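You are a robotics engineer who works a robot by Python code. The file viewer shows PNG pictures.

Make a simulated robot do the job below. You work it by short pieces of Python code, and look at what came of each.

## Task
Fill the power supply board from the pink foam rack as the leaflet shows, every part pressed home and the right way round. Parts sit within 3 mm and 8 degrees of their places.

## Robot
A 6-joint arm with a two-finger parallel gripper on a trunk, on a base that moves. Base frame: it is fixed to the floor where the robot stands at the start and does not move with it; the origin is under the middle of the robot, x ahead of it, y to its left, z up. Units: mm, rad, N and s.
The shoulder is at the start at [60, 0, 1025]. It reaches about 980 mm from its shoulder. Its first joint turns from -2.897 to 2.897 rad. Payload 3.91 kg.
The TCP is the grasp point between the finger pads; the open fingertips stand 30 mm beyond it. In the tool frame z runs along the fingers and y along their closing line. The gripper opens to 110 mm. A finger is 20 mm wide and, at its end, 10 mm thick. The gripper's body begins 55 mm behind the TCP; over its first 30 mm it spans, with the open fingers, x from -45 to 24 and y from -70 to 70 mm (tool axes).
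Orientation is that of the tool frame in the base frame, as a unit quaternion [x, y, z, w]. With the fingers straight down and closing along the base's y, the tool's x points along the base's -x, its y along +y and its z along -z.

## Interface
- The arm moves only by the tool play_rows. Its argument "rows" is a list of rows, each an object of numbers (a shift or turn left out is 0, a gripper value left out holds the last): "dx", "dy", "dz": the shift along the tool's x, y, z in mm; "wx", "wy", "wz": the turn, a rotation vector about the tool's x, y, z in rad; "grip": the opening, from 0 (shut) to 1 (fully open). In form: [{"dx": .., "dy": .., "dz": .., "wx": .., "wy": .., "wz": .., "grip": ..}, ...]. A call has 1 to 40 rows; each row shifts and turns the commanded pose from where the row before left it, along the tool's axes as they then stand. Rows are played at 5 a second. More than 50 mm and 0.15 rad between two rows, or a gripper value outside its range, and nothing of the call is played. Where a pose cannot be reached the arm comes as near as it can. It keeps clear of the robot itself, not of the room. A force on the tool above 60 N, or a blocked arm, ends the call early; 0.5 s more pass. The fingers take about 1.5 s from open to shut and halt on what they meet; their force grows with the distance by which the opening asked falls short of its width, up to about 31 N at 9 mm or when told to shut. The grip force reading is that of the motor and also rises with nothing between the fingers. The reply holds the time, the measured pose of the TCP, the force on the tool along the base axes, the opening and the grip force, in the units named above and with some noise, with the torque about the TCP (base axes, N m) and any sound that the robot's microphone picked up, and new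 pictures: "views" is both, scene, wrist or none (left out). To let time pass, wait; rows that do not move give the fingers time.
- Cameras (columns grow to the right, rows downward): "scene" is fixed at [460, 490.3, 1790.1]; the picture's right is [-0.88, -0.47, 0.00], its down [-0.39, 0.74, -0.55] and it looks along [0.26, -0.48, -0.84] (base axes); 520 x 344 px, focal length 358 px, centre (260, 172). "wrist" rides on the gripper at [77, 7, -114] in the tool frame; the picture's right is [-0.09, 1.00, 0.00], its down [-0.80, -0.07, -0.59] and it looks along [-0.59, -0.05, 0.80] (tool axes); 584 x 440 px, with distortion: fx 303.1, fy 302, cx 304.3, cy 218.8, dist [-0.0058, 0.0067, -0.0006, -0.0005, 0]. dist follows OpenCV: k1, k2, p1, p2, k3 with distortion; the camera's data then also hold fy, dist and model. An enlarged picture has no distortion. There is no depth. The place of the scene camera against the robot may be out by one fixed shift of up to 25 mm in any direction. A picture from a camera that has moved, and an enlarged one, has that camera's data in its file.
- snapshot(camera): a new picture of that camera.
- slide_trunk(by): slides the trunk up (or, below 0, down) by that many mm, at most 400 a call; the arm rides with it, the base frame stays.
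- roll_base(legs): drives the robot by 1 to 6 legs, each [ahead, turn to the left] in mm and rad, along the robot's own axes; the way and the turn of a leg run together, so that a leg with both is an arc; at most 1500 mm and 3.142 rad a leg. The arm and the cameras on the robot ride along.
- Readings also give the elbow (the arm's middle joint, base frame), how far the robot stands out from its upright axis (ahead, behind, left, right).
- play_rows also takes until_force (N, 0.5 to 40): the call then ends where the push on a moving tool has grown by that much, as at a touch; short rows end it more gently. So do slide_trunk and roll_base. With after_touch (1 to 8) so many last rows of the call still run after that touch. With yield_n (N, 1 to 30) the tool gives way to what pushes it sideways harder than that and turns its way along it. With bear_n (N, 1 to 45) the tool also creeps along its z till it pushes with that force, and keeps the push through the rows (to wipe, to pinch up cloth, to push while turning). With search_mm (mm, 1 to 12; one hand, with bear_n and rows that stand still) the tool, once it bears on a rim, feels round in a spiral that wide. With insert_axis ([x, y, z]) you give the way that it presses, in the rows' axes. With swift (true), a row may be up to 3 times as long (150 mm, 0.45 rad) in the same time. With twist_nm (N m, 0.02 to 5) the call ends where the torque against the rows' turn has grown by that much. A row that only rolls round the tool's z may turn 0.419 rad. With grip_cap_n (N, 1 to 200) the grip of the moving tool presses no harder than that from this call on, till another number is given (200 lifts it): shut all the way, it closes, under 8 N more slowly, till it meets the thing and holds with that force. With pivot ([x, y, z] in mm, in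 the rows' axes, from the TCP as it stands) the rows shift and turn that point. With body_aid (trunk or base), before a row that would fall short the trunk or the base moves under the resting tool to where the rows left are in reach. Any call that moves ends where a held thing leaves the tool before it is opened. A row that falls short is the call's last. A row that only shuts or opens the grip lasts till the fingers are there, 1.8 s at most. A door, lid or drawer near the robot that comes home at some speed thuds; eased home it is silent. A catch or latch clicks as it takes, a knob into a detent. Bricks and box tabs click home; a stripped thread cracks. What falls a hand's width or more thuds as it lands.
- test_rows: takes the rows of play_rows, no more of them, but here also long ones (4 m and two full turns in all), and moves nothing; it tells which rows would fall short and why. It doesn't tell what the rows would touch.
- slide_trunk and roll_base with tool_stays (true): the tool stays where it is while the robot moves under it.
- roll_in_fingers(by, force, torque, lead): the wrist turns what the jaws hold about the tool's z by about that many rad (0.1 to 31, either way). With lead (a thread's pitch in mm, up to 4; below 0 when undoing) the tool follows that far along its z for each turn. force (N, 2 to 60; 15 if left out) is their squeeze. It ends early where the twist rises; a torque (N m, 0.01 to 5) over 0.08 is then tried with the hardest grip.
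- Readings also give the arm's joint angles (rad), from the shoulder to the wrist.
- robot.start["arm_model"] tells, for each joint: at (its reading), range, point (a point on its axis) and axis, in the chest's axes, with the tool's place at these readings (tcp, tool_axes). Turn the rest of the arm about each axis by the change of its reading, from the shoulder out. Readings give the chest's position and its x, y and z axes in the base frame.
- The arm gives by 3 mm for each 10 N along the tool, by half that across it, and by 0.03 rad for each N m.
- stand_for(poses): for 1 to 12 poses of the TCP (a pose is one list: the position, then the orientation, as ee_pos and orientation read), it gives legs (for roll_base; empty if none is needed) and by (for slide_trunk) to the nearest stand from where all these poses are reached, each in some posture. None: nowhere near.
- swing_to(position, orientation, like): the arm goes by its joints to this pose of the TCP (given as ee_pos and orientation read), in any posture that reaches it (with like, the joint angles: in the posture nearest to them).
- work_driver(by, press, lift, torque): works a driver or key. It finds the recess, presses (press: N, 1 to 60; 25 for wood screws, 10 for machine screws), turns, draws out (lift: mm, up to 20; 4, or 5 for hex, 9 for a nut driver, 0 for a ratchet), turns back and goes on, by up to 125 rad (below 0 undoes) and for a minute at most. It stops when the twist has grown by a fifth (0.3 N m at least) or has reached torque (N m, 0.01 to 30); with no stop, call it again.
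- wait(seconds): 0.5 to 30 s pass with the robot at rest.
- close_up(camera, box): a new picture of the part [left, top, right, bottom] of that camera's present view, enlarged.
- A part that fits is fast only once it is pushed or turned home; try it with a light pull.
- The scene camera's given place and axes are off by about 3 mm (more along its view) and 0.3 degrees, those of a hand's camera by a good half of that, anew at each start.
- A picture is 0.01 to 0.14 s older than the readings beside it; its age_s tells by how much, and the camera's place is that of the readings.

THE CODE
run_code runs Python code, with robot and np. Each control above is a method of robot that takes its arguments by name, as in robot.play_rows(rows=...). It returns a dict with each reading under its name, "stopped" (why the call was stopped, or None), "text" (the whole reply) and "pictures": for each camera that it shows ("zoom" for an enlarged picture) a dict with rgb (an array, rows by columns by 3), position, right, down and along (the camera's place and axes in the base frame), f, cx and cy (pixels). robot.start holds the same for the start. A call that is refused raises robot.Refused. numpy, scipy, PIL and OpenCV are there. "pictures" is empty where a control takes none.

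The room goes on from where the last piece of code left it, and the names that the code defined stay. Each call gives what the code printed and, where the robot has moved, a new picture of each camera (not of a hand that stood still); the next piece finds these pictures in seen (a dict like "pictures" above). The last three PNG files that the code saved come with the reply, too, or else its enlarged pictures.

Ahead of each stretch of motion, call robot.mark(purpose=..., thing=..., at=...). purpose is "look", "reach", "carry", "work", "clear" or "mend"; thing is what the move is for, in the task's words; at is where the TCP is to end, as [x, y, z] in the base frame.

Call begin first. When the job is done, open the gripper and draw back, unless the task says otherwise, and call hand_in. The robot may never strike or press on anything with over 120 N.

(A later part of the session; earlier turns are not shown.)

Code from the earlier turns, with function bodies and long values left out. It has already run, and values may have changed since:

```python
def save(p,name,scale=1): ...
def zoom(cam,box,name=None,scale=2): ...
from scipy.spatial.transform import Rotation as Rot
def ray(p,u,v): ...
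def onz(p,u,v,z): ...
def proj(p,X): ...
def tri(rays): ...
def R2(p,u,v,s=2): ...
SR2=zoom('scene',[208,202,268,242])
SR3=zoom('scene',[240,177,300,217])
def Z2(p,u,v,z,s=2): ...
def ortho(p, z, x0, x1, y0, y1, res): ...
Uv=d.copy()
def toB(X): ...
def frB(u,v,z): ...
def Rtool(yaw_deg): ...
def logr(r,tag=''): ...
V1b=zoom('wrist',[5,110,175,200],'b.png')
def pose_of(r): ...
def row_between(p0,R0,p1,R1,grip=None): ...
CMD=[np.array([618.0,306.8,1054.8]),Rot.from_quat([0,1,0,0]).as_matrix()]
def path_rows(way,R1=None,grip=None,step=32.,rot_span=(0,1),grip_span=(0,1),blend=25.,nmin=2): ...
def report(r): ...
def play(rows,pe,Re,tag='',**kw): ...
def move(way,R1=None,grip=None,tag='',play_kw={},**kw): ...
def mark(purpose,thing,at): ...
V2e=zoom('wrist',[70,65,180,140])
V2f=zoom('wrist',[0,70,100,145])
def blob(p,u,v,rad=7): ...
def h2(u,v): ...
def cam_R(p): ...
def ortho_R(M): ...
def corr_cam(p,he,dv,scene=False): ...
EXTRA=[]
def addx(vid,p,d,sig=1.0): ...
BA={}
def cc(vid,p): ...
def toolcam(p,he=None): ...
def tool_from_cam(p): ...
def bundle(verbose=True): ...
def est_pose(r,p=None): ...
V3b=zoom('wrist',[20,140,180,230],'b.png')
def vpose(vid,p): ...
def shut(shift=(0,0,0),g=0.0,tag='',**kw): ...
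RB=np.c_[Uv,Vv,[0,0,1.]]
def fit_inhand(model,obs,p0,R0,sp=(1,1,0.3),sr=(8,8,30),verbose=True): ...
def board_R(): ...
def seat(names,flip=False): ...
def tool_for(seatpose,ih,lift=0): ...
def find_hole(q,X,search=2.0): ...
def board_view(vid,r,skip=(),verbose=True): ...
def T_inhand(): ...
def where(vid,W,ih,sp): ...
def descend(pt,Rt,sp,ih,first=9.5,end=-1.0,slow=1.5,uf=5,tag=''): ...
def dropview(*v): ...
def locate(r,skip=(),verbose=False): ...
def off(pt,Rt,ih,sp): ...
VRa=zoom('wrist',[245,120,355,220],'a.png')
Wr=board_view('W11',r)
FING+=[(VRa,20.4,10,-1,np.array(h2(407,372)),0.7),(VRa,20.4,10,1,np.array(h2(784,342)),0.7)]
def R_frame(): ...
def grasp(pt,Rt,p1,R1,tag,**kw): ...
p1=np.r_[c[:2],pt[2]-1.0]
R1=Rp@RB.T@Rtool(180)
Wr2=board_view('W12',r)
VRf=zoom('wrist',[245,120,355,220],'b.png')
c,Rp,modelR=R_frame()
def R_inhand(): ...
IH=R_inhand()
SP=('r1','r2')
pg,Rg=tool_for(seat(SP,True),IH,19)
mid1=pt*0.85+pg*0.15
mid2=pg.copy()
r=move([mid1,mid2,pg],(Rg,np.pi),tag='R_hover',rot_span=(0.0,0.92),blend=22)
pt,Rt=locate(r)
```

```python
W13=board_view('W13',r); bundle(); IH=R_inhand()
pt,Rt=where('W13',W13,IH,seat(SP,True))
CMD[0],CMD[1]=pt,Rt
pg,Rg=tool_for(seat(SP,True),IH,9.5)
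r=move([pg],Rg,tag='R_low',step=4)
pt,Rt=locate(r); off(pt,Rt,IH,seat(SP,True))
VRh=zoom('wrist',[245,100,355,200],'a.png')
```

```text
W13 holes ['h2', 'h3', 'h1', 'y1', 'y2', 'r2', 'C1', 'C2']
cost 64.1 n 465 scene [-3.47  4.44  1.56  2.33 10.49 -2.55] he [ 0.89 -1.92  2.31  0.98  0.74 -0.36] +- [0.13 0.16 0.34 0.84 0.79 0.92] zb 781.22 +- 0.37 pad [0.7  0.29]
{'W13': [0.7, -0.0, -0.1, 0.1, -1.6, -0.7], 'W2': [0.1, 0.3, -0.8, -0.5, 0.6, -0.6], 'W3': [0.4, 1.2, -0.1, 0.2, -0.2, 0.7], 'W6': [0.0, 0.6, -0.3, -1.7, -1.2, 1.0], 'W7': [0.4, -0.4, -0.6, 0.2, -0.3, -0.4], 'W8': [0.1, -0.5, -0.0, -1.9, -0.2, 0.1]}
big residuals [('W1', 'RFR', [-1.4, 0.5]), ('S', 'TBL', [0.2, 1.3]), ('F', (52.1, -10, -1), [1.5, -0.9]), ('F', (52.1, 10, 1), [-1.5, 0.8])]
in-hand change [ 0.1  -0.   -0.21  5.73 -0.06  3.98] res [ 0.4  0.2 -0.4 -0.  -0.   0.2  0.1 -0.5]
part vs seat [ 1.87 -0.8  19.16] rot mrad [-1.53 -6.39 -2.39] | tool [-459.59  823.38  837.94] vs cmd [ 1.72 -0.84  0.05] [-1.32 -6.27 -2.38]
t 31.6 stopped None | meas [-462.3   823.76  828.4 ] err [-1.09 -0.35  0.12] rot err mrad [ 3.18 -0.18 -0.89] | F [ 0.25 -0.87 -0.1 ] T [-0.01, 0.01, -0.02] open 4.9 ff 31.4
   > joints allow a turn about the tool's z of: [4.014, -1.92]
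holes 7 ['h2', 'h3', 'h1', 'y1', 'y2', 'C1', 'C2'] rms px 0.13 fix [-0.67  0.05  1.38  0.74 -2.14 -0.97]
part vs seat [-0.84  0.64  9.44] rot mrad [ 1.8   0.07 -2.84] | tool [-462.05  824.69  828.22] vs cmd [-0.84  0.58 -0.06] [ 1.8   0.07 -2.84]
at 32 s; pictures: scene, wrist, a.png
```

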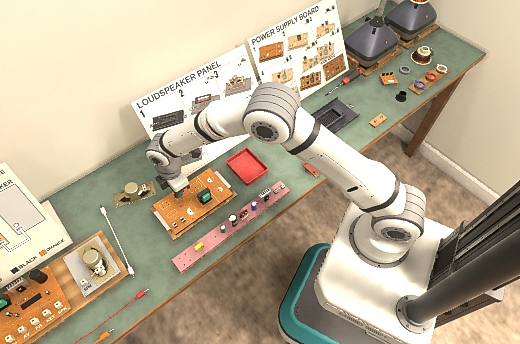

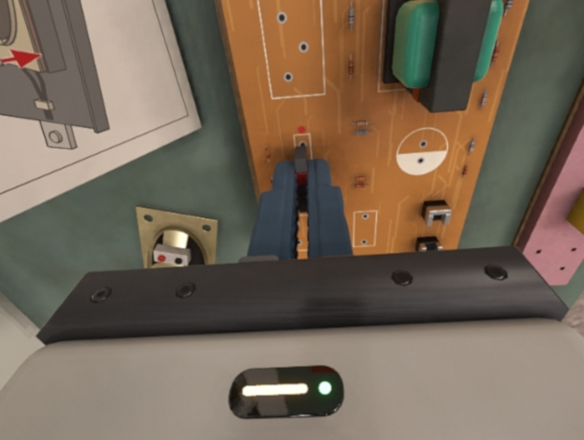

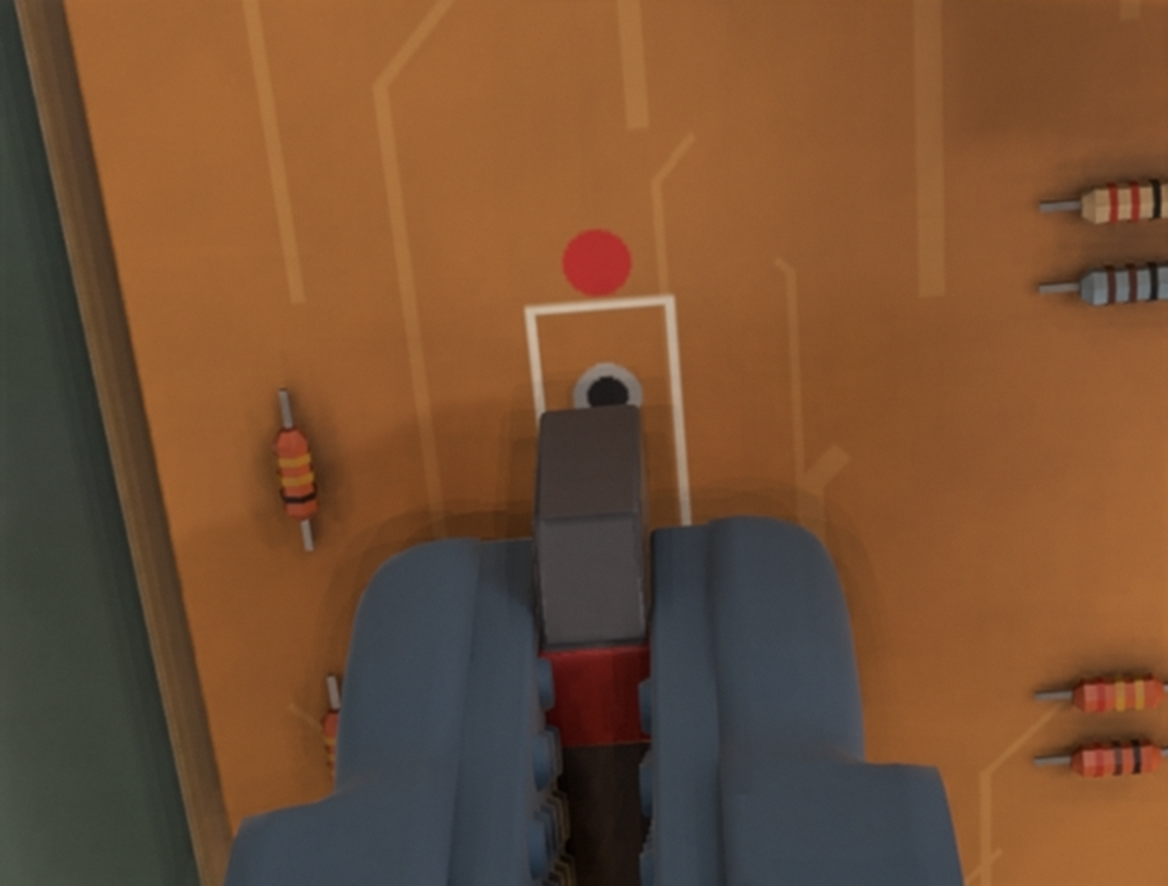

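```python
def go_in(pt,Rt,sp,ih,gain=0.75,end=-1.0,slow=1.5,uf=5,tag='',first=1.0):
    CMD[0],CMD[1]=pt,Rt
    e=pt+Rt@ih[0]-sp[0]; h0=e[2]; lat=-gain*np.r_[e[:2],0]
    hs=[h0-first]+list(np.linspace(h0-first,end,int(np.ceil((h0-first-end)/slow))+1)[1:])
    rows=[];pp=pt
    for h in hs:
        pn=pt+lat+[0,0,h-h0]; rows.append(row_between(pp,Rt,pn,Rt)); pp=pn
    return play(rows,pp,Rt,tag,until_force=uf)
r=go_in(pt,Rt,seat(SP,True),IH,tag='R_down')
pt,Rt=locate(r); off(pt,Rt,IH,seat(SP,True))
VRi=zoom('wrist',[245,100,355,200],'a.png')
```

```text
t 33.3 stopped stopped in row 6: the force on the tool changed by as much as was asked; the commanded pose now lies on the row's line, as far along as the tool got | meas [-461.82  824.18  824.8 ] err [-0.4  -0.03  7.02] rot err mrad [ 1.38 -0.25  0.29] | F [-0.72 -0.08  0.2 ] T [0.01, 0.04, -0.03] open 4.9 ff 31.5
   > joints allow a turn about the tool's z of: [4.014, -1.92]
   > stopped in row 6: the force on the tool changed by as much as was asked; the commanded pose now lies on the row's line, as far along as the tool got
holes 7 ['h2', 'h3', 'h1', 'y1', 'y2', 'C1', 'C2'] rms px 0.11 fix [ 0.01  1.3   0.6   0.48 -2.34 -0.18]
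part vs seat [-0.47 -0.09  5.86] rot mrad [ 1.4   0.04 -3.73] | tool [-461.68  823.97  824.64] vs cmd [-0.26 -0.24  6.86] [-0.4  -0.03 -0.9 ]
at 33 s; pictures: scene, wrist, a.png
```

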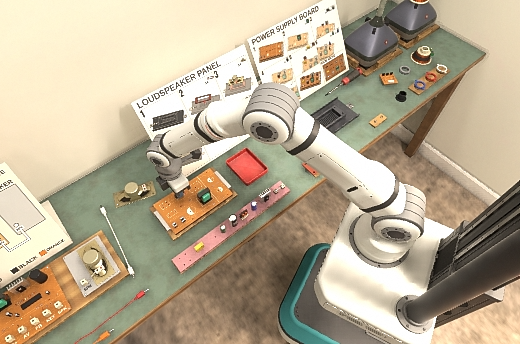

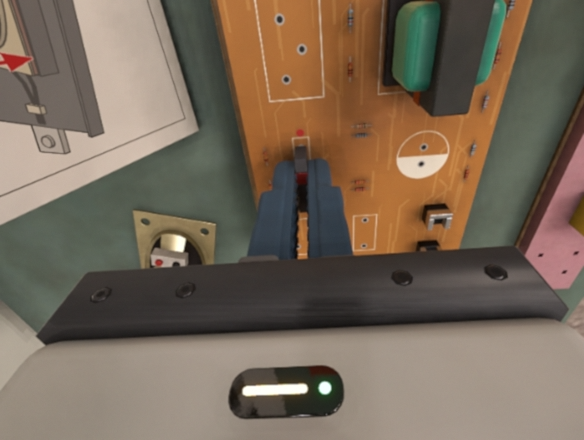

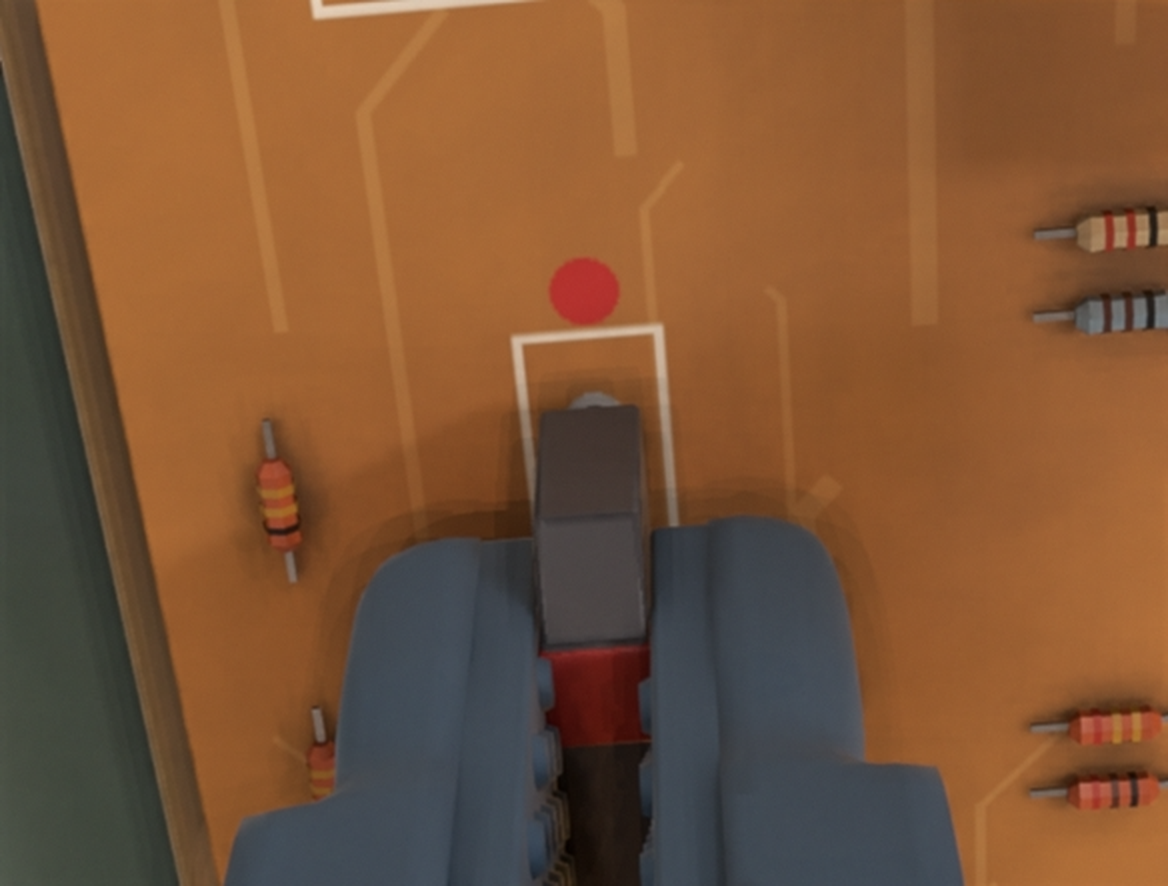

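```python
CMD[0],CMD[1]=pt,Rt
mark('work','rectifier',tool_for(seat(SP,True),IH,0)[0])
d=Rt.T@(0.25*Uv)
r=play([dict(dx=float(d[0]),dy=float(d[1]))]+[dict(dz=0.0)]*6,pt+0.25*Uv,Rt,'R_press',bear_n=16)
pt,Rt=locate(r); off(pt,Rt,IH,seat(SP,True))
VRi=zoom('wrist',[245,100,355,200],'a.png')
```

```text
t 34.9 stopped None | meas [-460.51  824.93  819.  ] err [ 0.92  0.95 -5.64] rot err mrad [ 6.22 -0.8   1.18] | F [ 3.73  0.65 15.9 ] T [-0.09, 0.0, -0.03] open 4.9 ff 31.3
   > mean force: [0.83, -2.72, 11.63]
   > joints allow a turn about the tool's z of: [4.014, -1.92]
   > heard: snap
holes 7 ['h2', 'h3', 'h1', 'y1', 'y2', 'C1', 'C2'] rms px 0.12 fix [-0.69  0.54  0.23  0.71 -1.54  0.77]
part vs seat [-0.12 -0.13  0.42] rot mrad [ 6.01  0.13 -3.49] | tool [-461.33  823.76  819.21] vs cmd [ 0.1  -0.21 -5.43] [4.61 0.08 0.24]
at 35 s; pictures: scene, wrist, a.png
```

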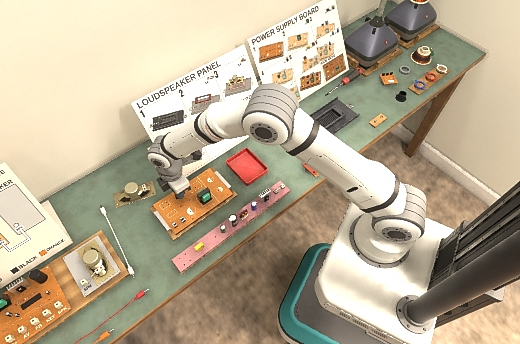

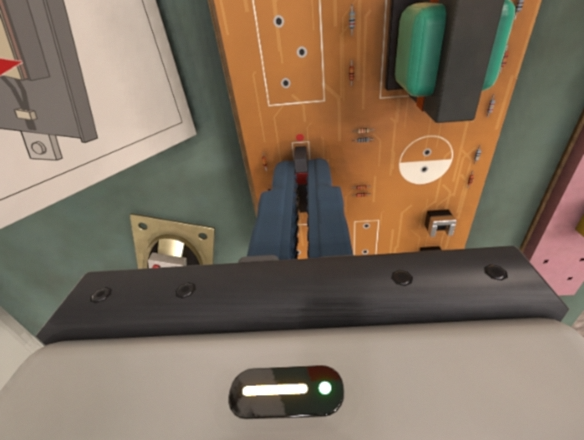

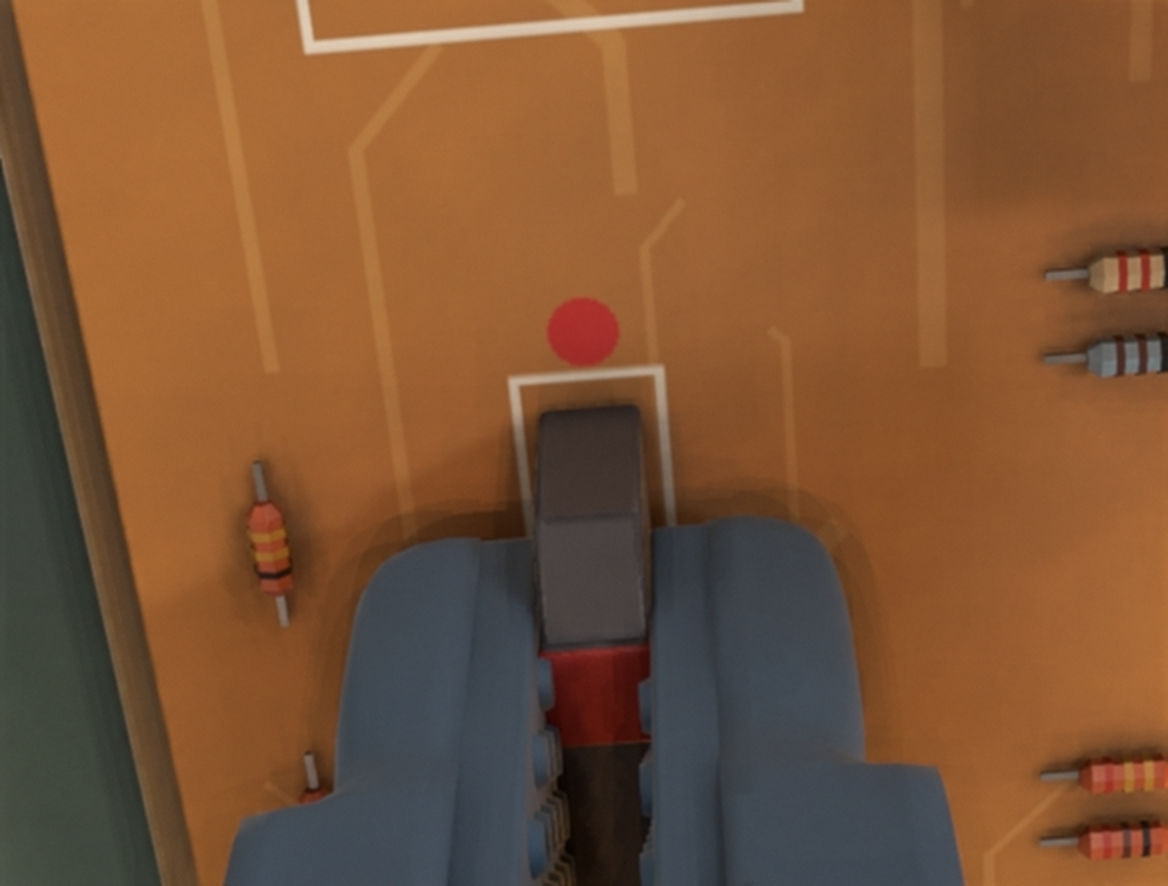

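```python
def pull(r,tag,target=-3.0):
    fz=r['contact_force'][2]; up=(fz-target)/2.15
    rows=[dict(dz=-up*0.55),dict(dz=-up*0.35),dict(dz=-up*0.1)]+[dict(dz=0.0)]*3
    return play(rows,CMD[0],CMD[1],tag)
CMD[0],CMD[1]=pt,Rt
r=pull(r,'R_pull')
pt,Rt=locate(r); off(pt,Rt,IH,seat(SP,True))
def cS(p): return corr_cam(p,BA['sc'],None,True)
def tri2(*obs):
    X,e=tri([R2(cS(p) if v=='S' else cc(v,p),*uv) for v,p,uv in obs]); return toB(X),np.round(e,2)
for n,a,b in [('top front R',(311,479),(535,238)),('top front L',(543,535),(372,360)),('fin tip R',(323,541),(487,190)),('fin tip L',(546,595),(325,308)),('bottom front L',(648,452),(370,455)),('tr top L',(510,466),(437,376)),('tr top R',(419,447),(500,327)),('tr bot L',(582,412),(437,436))]:
    print(n,tri2(('W1',V1b,a),('S',SR3,b)))
print('blue',tri2(('W1',V1b,(722,570)),('S',SR3,(240,457))))
print('green',tri2(('W3',V3b,(229,553)),('S',SR2,(256,437))))
save(V2e,'a.png',2);save(V2f,'b.png',2)
```

```text
t 36.1 stopped None | meas [-460.51  824.93  819.  ] err [ 0.82  1.16 -0.21] rot err mrad [2.72 0.78 0.94] | F [ 0.03  4.44 -0.8 ] T [-0.05, -0.18, 0.0] open 4.9 ff 30.7
   > mean force: [3.8, -1.08, -1.23]
   > joints allow a turn about the tool's z of: [4.014, -1.92]
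holes 7 ['h2', 'h3', 'h1', 'y1', 'y2', 'C1', 'C2'] rms px 0.11 fix [-0.78  0.48  0.22  0.7  -1.99  0.72]
part vs seat [-0.11 -0.16  0.46] rot mrad [ 6.13  0.69 -3.55] | tool [-461.3   823.72  819.24] vs cmd [ 0.03 -0.04  0.04] [ 0.13  0.56 -0.06]
top front R (array([-234.52,  641.18,  808.68]), array([0.19, 0.19]))
top front L (array([-274.08,  641.07,  808.4 ]), array([0.35, 0.35]))
fin tip R (array([-234.75,  654.33,  809.1 ]), array([0.11, 0.11]))
fin tip L (array([-273.79,  654.35,  809.16]), array([0.1, 0.1]))
bottom front L (array([-274.18,  640.88,  772.  ]), array([0.34, 0.34]))
tr top L (array([-262.76,  635.54,  796.86]), array([0.2, 0.2]))
tr top R (array([-247.77,  635.29,  798.43]), array([0.21, 0.21]))
tr bot L (array([-261.32,  636.57,  770.3 ]), array([0.31, 0.31]))
blue (array([-303.03,  643.38,  802.52]), array([0.12, 0.12]))
green (array([-424.27,  643.05,  797.28]), array([0.02, 0.02]))
at 36 s; pictures: scene, wrist, a.png, b.png
```

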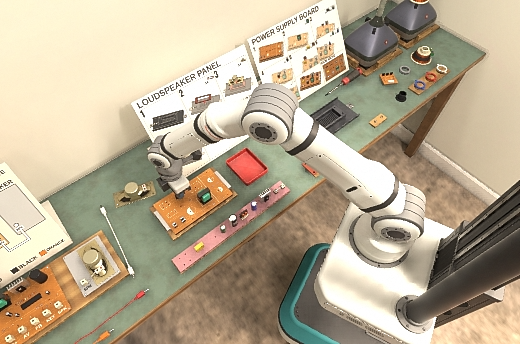

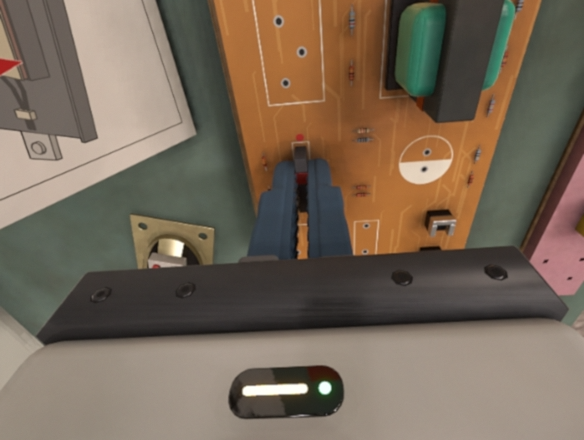

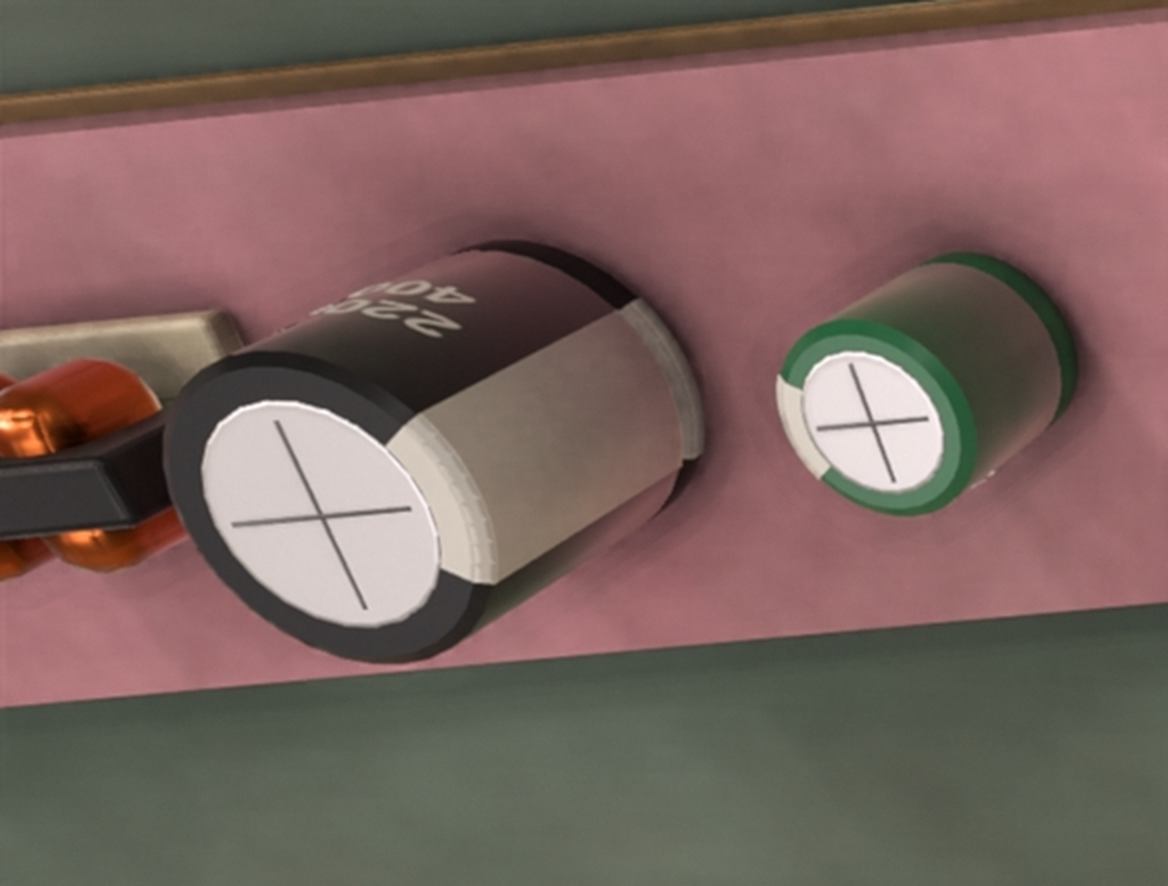

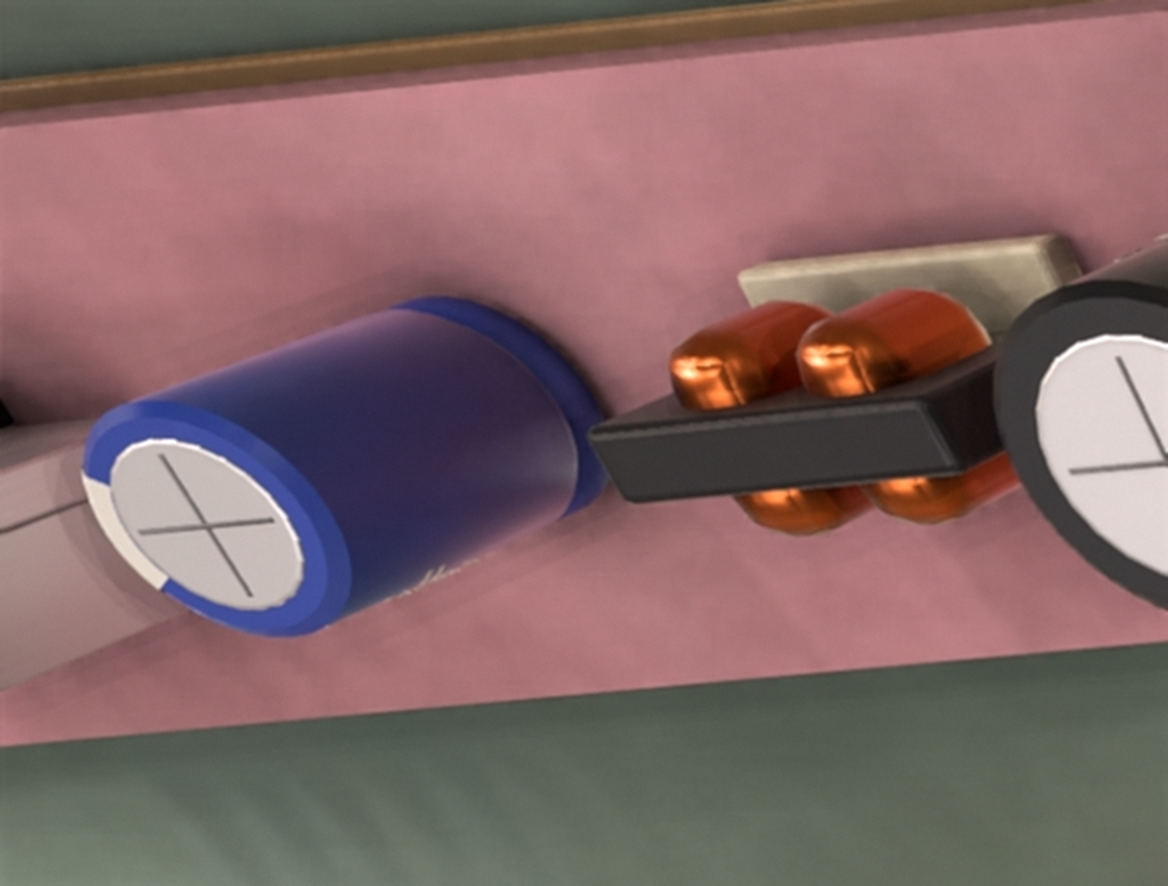

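```python
CMD[0],CMD[1]=pt,Rt
mark('clear','rectifier',pt+[0,0,40])
r=play([dict(grip=20/110)],CMD[0],CMD[1],'R_open')
pt,Rt=locate(r); CMD[0],CMD[1]=pt,Rt
RC=Rot.from_rotvec([0,0,-0.002]).as_matrix()@Rtool(-90)
tg=frB(-254.3,647.2,821.5)
mark('reach','heat sink',tg)
r=move([np.r_[pt[:2],882],np.r_[tg[:2],878],tg+[0,0,32]],RC,grip=50/110,tag='H_reach',step=30,rot_span=(0.12,0.9),grip_span=(0.2,1),blend=26)
Wh=board_view('W14',r)
VHa=zoom('wrist',[235,100,375,215],'a.png')
VHb=zoom('wrist',[130,90,260,190],'b.png')
```

```text
t 37.3 stopped None | meas [-460.52  823.09  819.  ] err [ 0.79 -0.63 -0.24] rot err mrad [ 1.48 -1.44  0.99] | F [0.44 1.04 0.2 ] T [-0.01, -0.03, 0.0] open 19.9 ff 0.0
   > mean force: [-0.11, -0.24, -0.79]
   > joints allow a turn about the tool's z of: [4.014, -1.92]
holes 9 ['h2', 'h3', 'h1', 'ch1', 'ch2', 'ch3', 'ch4', 'C1', 'C2'] rms px 0.07 fix [ 0.64  0.42  0.22  0.14 -3.3   0.16]
t 40.8 stopped None | meas [-253.58  644.56  854.5 ] err [ 0.72 -2.64  1.  ] rot err mrad [-3.11  5.5   4.6 ] | F [0.96 0.82 0.4 ] T [-0.01, 0.04, 0.0] open 49.7 ff 0.0
   > joints allow a turn about the tool's z of: [2.618, -3.316]
W14 holes ['C1', 'C2']
at 41 s; pictures: scene, wrist, a.png, b.png
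```

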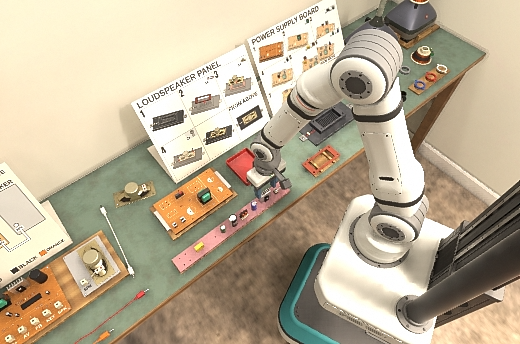

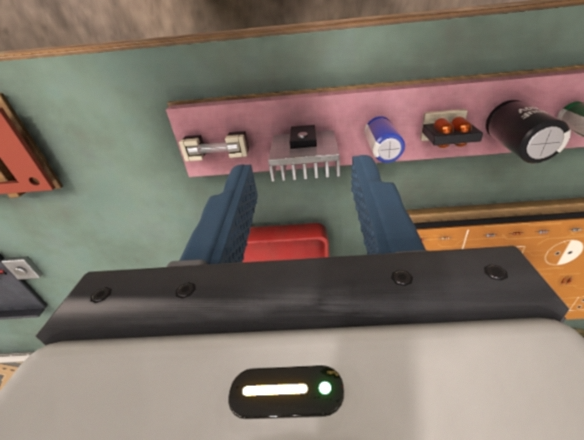

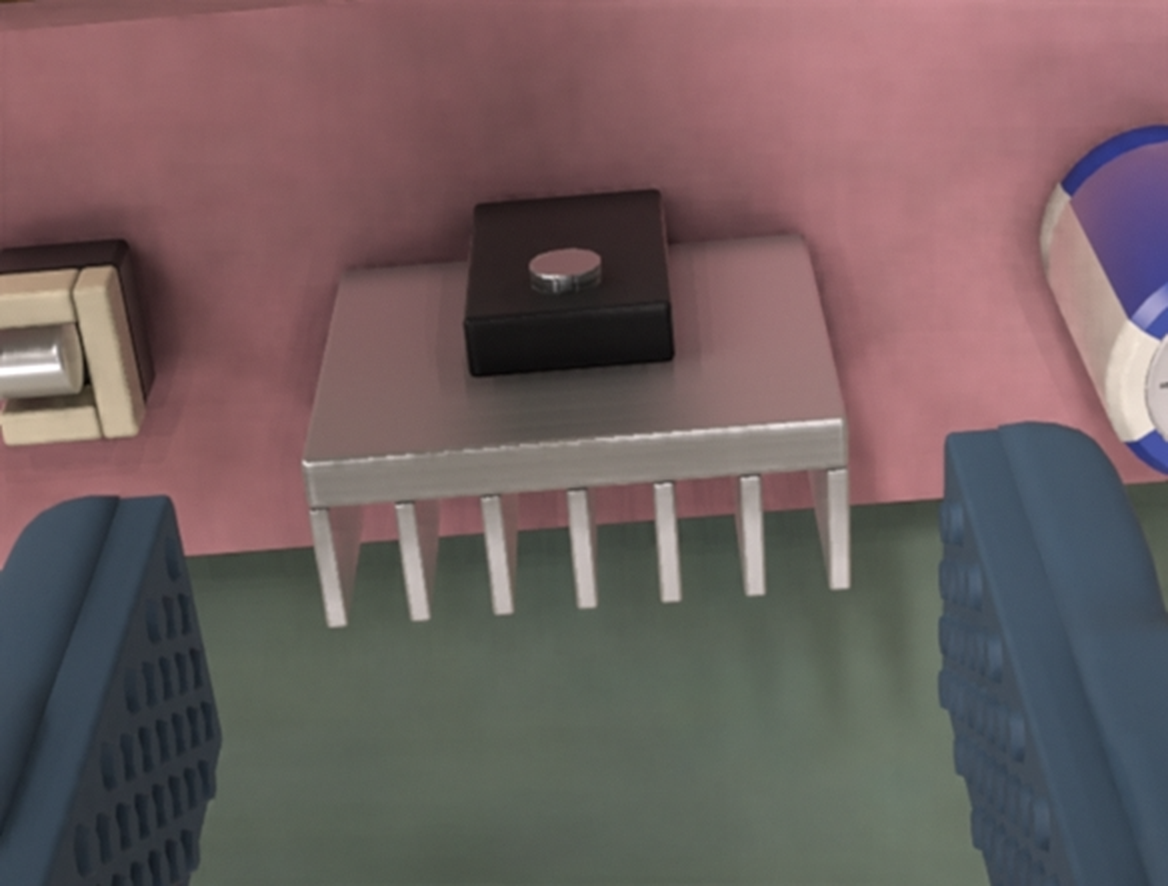

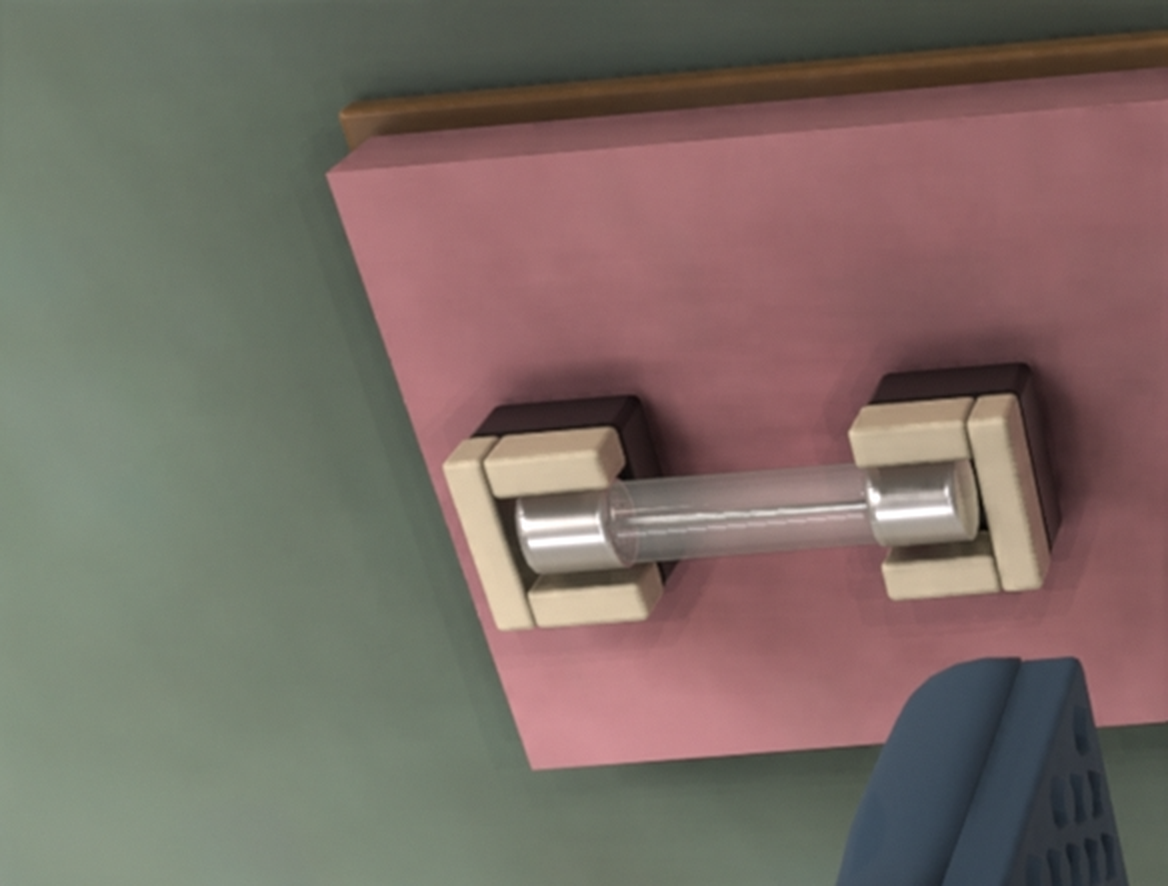

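```python
VHc=zoom('wrist',[355,95,495,180],'a.png')
VHd=zoom('wrist',[474,85,584,175],'b.png')
addx('W14',VHa,dict(HTR=(303,463),HTL=(846,418),HFR=(329,627),HFL=(850,588),HBR=(343,269),HBL=(804,234),QBR=(474,204),QBL=(659,189),QTR=(464,319),QTL=(670,302)),1.0)
addx('W1',V1b,dict(HTR=(311,479),HTL=(543,535),HFR=(322,541),HFL=(549,596),HBL=(648,452),QTL=(510,466),QTR=(419,447),QBL=(582,412),QBR=(503,392),HBR=(440,397),RKR=(46,192),RKRF=(103,420)),1.2)
addx('S',SR3,dict(HTR=(535,238),HTL=(372,360),HFR=(487,190),HFL=(323,308),HBL=(370,455),QTL=(437,376),QTR=(500,327),RKR=(862,226),RKRF=(695,62)),1.5)
addx('W14',VHb,dict(RKR=(327,175),RKRF=(532,770)),1.0)
addx('W1',V1b,dict(BX=(722,570)),0.6);addx('S',SR3,dict(BX=(240,457)),0.6);addx('W2',V2f,dict(BX=(206,526)),0.6)
addx('W3',V3b,dict(GX=(229,553)),0.6);addx('S',SR2,dict(GX=(256,437),CX=(433,268)),0.6);addx('W2',V2e,dict(GX=(873,423),CX=(322,516)),0.6)
bundle()
pt,Rt=vpose('W14',Wh); print(toB(pt),toB(Rot.from_matrix(Rt@Rtool(-90).T).as_rotvec())*1000)
for k,X in BA['H'].items():
    if k[0] in 'HQ' or k[-1]=='X' or k[:2]=='RK': print(k,toB(X))
```

```text
cost 683.4 n 563 scene [-3.54  4.4   1.67  2.3  10.55 -2.38] he [ 0.89 -1.93  2.31  0.98  0.75 -0.3 ] +- [0.12 0.16 0.34 0.82 0.75 0.86] zb 781.21 +- 0.37 pad [0.7  0.28]
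{'W14': [0.0, 0.0, 0.3, 0.2, -0.5, 0.2], 'W2': [0.1, 0.3, -0.9, -0.5, 0.6, -0.6], 'W3': [0.4, 1.1, -0.3, 0.7, -0.4, 0.4], 'W6': [0.0, 0.6, -0.3, -1.7, -1.2, 1.0], 'W7': [0.4, -0.4, -0.6, 0.2, -0.3, -0.4], 'W8': [0.1, -0.5, -0.0, -1.9, -0.2, 0.1]}
big residuals [('W1', 'RNR', [1.4, -0.6]), ('S', 'TBL', [-0.0, 1.4]), ('W14', 'HTR', [-1.7, 1.6]), ('W14', 'HTL', [-1.2, 1.4]), ('W14', 'HFR', [-1.5, 0.9]), ('W14', 'HFL', [-1.8, 0.7]), ('W14', 'HBL', [1.5, -0.8]), ('W14', 'QTR', [-0.2, 1.3]), ('W1', 'HTR', [15.8, -4.4]), ('W1', 'HTL', [14.7, -2.5]), ('W1', 'HFR', [20.0, -2.6]), ('W1', 'HFL', [20.2, -1.0]), ('W1', 'HBL', [-19.9, -0.4]), ('W1', 'QTL', [1.0, -1.9]), ('W1', 'QTR', [1.7, -3.7]), ('W1', 'QBL', [-25.2, 1.7]), ('W1', 'QBR', [-27.4, 1.4]), ('W1', 'HBR', [-23.9, 1.4]), ('W1', 'RKR', [-19.6, 9.9]), ('W1', 'RKRF', [-20.6, 3.4]), ('W1', 'BX', [-9.0, -9.7]), ('S', 'HTR', [-4.5, 3.1]), ('S', 'HTL', [-7.9, 5.5]), ('S', 'HFR', [-7.7, 1.0]), ('S', 'HFL', [-11.7, 5.7]), ('S', 'HBL', [10.9, -6.2]), ('S', 'QTR', [1.6, 0.6]), ('S', 'RKR', [-2.4, -2.8]), ('S', 'RKRF', [4.7, 3.5]), ('S', 'BX', [12.0, -4.1]), ('W14', 'RKR', [0.7, -1.5]), ('W2', 'BX', [1.3, -0.2]), ('S', 'CX', [22.4, -5.4]), ('F', (52.1, -10, -1), [1.5, -0.9]), ('F', (52.1, 10, 1), [-1.5, 0.8])]
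[-252.71  644.3   854.66] [-3.01  8.24  2.95]
BX [-296.18  644.56  795.84]
CX [-372.17  647.09  793.47]
GX [-423.68  643.34  796.28]
HBL [-273.1   635.51  783.49]
HBR [-236.12  634.24  786.58]
HFL [-274.48  660.49  797.37]
HFR [-231.03  662.18  794.09]
HTL [-274.28  644.52  799.8 ]
HTR [-231.53  646.15  796.51]
QBL [-261.55  629.68  786.75]
QBR [-247.14  629.39  787.45]
QTL [-261.61  636.08  794.58]
QTR [-245.66  636.23  794.36]
RK [-594.53  619.09  771.65]
RKF [-594.38  666.65  772.93]
RKR [-177.93  612.66  790.48]
RKRF [-178.51  655.21  792.13]
at 41 s; pictures: a.png, b.png
```

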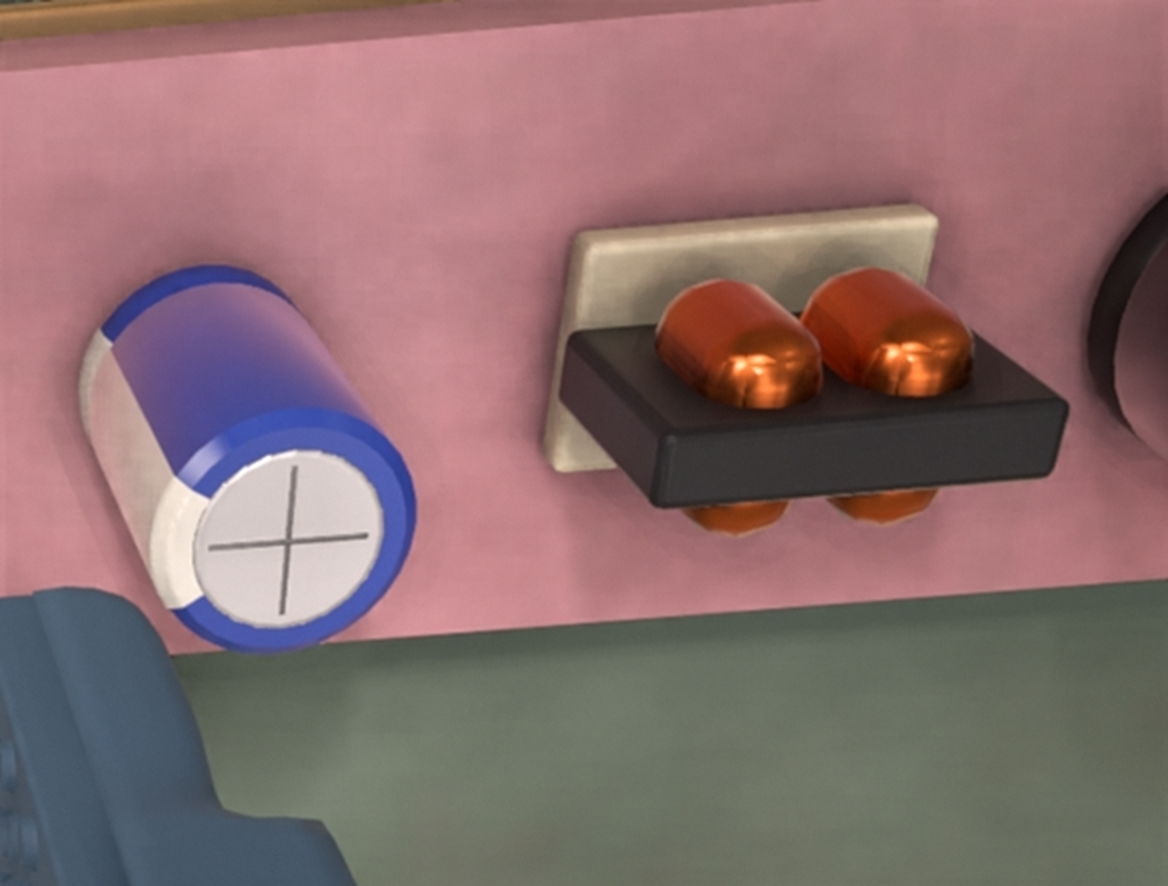

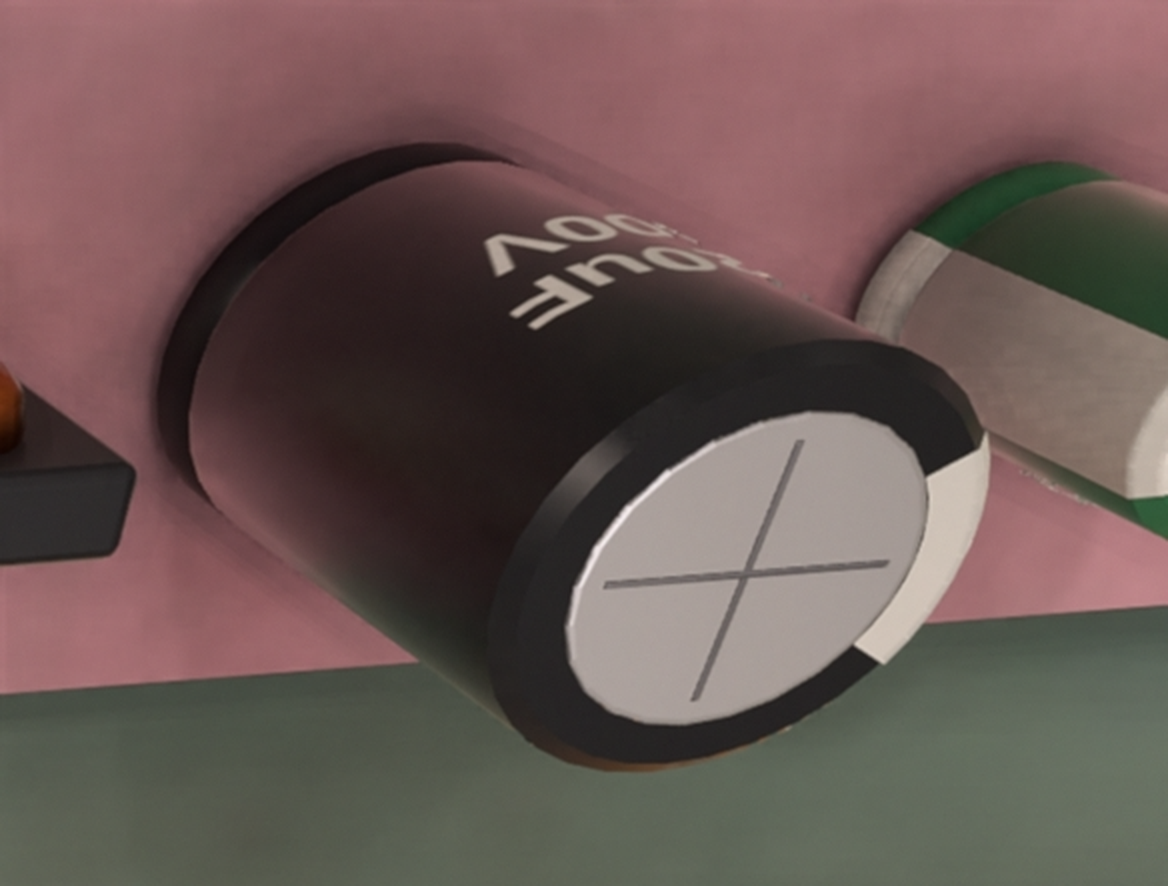

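```python
addx('W14',VHc,dict(BX=(289,541)),0.6);addx('W14',VHd,dict(CX=(748,573)),0.6)
addx('W14',VHc,dict(KNR=(661,433),KFR=(652,508),KNL=(1070,400),KFL=(1053,477)),1.2)
addx('W2',V2f,dict(KNR=(588,432),KFR=(627,503),KNL=(926,400),KFL=(956,474)),1.2)
addx('W1',V1b,dict(KFR=(886,602),KFL=(1031,634)),1.2)
def init_points():
    for k in {o[2] for o in EXTRA}:
        ob=[o for o in EXTRA if o[2]==k]
        if len({o[0] for o in ob})>1: BA['H'][k]=tri([ray(cS(o[1]) if o[0]=='S' else cc(o[0],o[1]),*o[3]) for o in ob])[0]
init_points(); bundle()
pt,Rt=vpose('W14',Wh); print(toB(pt),toB(Rot.from_matrix(Rt@Rtool(-90).T).as_rotvec())*1000)
for k,X in BA['H'].items():
    if k[0] in 'HQK' or k[-1]=='X' or k[:2]=='RK': print(k,toB(X))
```

```text
cost 77.3 n 587 scene [-3.69  6.21  0.34  0.83  9.8  -3.61] he [ 0.95 -1.92  2.29  0.96  0.3   0.11] +- [0.12 0.16 0.34 0.82 0.74 0.86] zb 781.21 +- 0.37 pad [0.71 0.29]
{'W14': [1.1, 0.5, -0.0, -0.9, 0.4, 0.9], 'W2': [-0.0, 0.4, -0.9, -0.5, 0.3, -0.8], 'W3': [0.4, 1.2, -0.1, 0.3, -0.3, 0.5], 'W6': [-0.1, 0.6, -0.4, -1.7, -1.2, 0.8], 'W7': [0.3, -0.5, -0.6, 0.2, -0.3, -0.6], 'W8': [0.0, -0.5, -0.0, -1.9, -0.2, -0.1]}
big residuals [('S', 'TBL', [0.1, 1.4]), ('W3', 'TBR', [0.4, 1.2]), ('W1', 'QTR', [0.1, -1.4]), ('W1', 'KFL', [-1.9, 2.1]), ('W2', 'KFL', [0.5, -1.3]), ('F', (52.1, -10, -1), [1.5, -0.9]), ('F', (52.1, 10, 1), [-1.5, 0.7])]
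[-253.49  645.09  854.28] [-3.4   6.87  3.71]
BX [-303.49  642.55  803.66]
CX [-384.54  642.69  811.73]
GX [-424.42  642.86  797.41]
HBL [-274.34  640.41  772.29]
HBR [-234.65  640.72  770.64]
HFL [-274.34  654.26  809.5 ]
HFR [-234.57  654.26  809.3 ]
HTL [-274.33  640.74  808.82]
HTR [-234.62  640.8   808.94]
KFL [-358.07  645.22  797.44]
KFR [-330.72  645.37  796.8 ]
KNL [-358.13  639.93  796.87]
KNR [-330.57  640.02  796.46]
QBL [-262.29  635.62  771.86]
QBR [-246.53  636.22  770.09]
QTL [-262.31  635.92  796.16]
QTR [-246.66  635.78  796.67]
RK [-594.57  619.11  771.69]
RKF [-594.39  666.68  772.96]
RKR [-169.05  618.75  770.06]
RKRF [-169.66  666.09  771.72]
at 41 s; pictures: none, as the robot has not moved
```

```python
CMD[0],CMD[1]=pt,Rt
tg=frB(-254.4,646.8,821.5)
r=move([tg+[0,0,14],tg],RC,tag='H_down',step=16,rot_span=(0,0.6),blend=8)
Wh2=board_view('W15',r)
VHe=zoom('wrist',[235,110,375,225],'a.png')
```

```text
t 41.9 stopped None | meas [-253.54  646.31  820.7 ] err [ 0.86 -0.49 -0.8 ] rot err mrad [-0.82 -6.27 -1.67] | F [-0.35  0.07  1.2 ] T [-0.01, 0.0, 0.01] open 49.7 ff 0.0
   > joints allow a turn about the tool's z of: [2.618, -3.316]
W15 holes []
at 42 s; pictures: scene, wrist, a.png
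```

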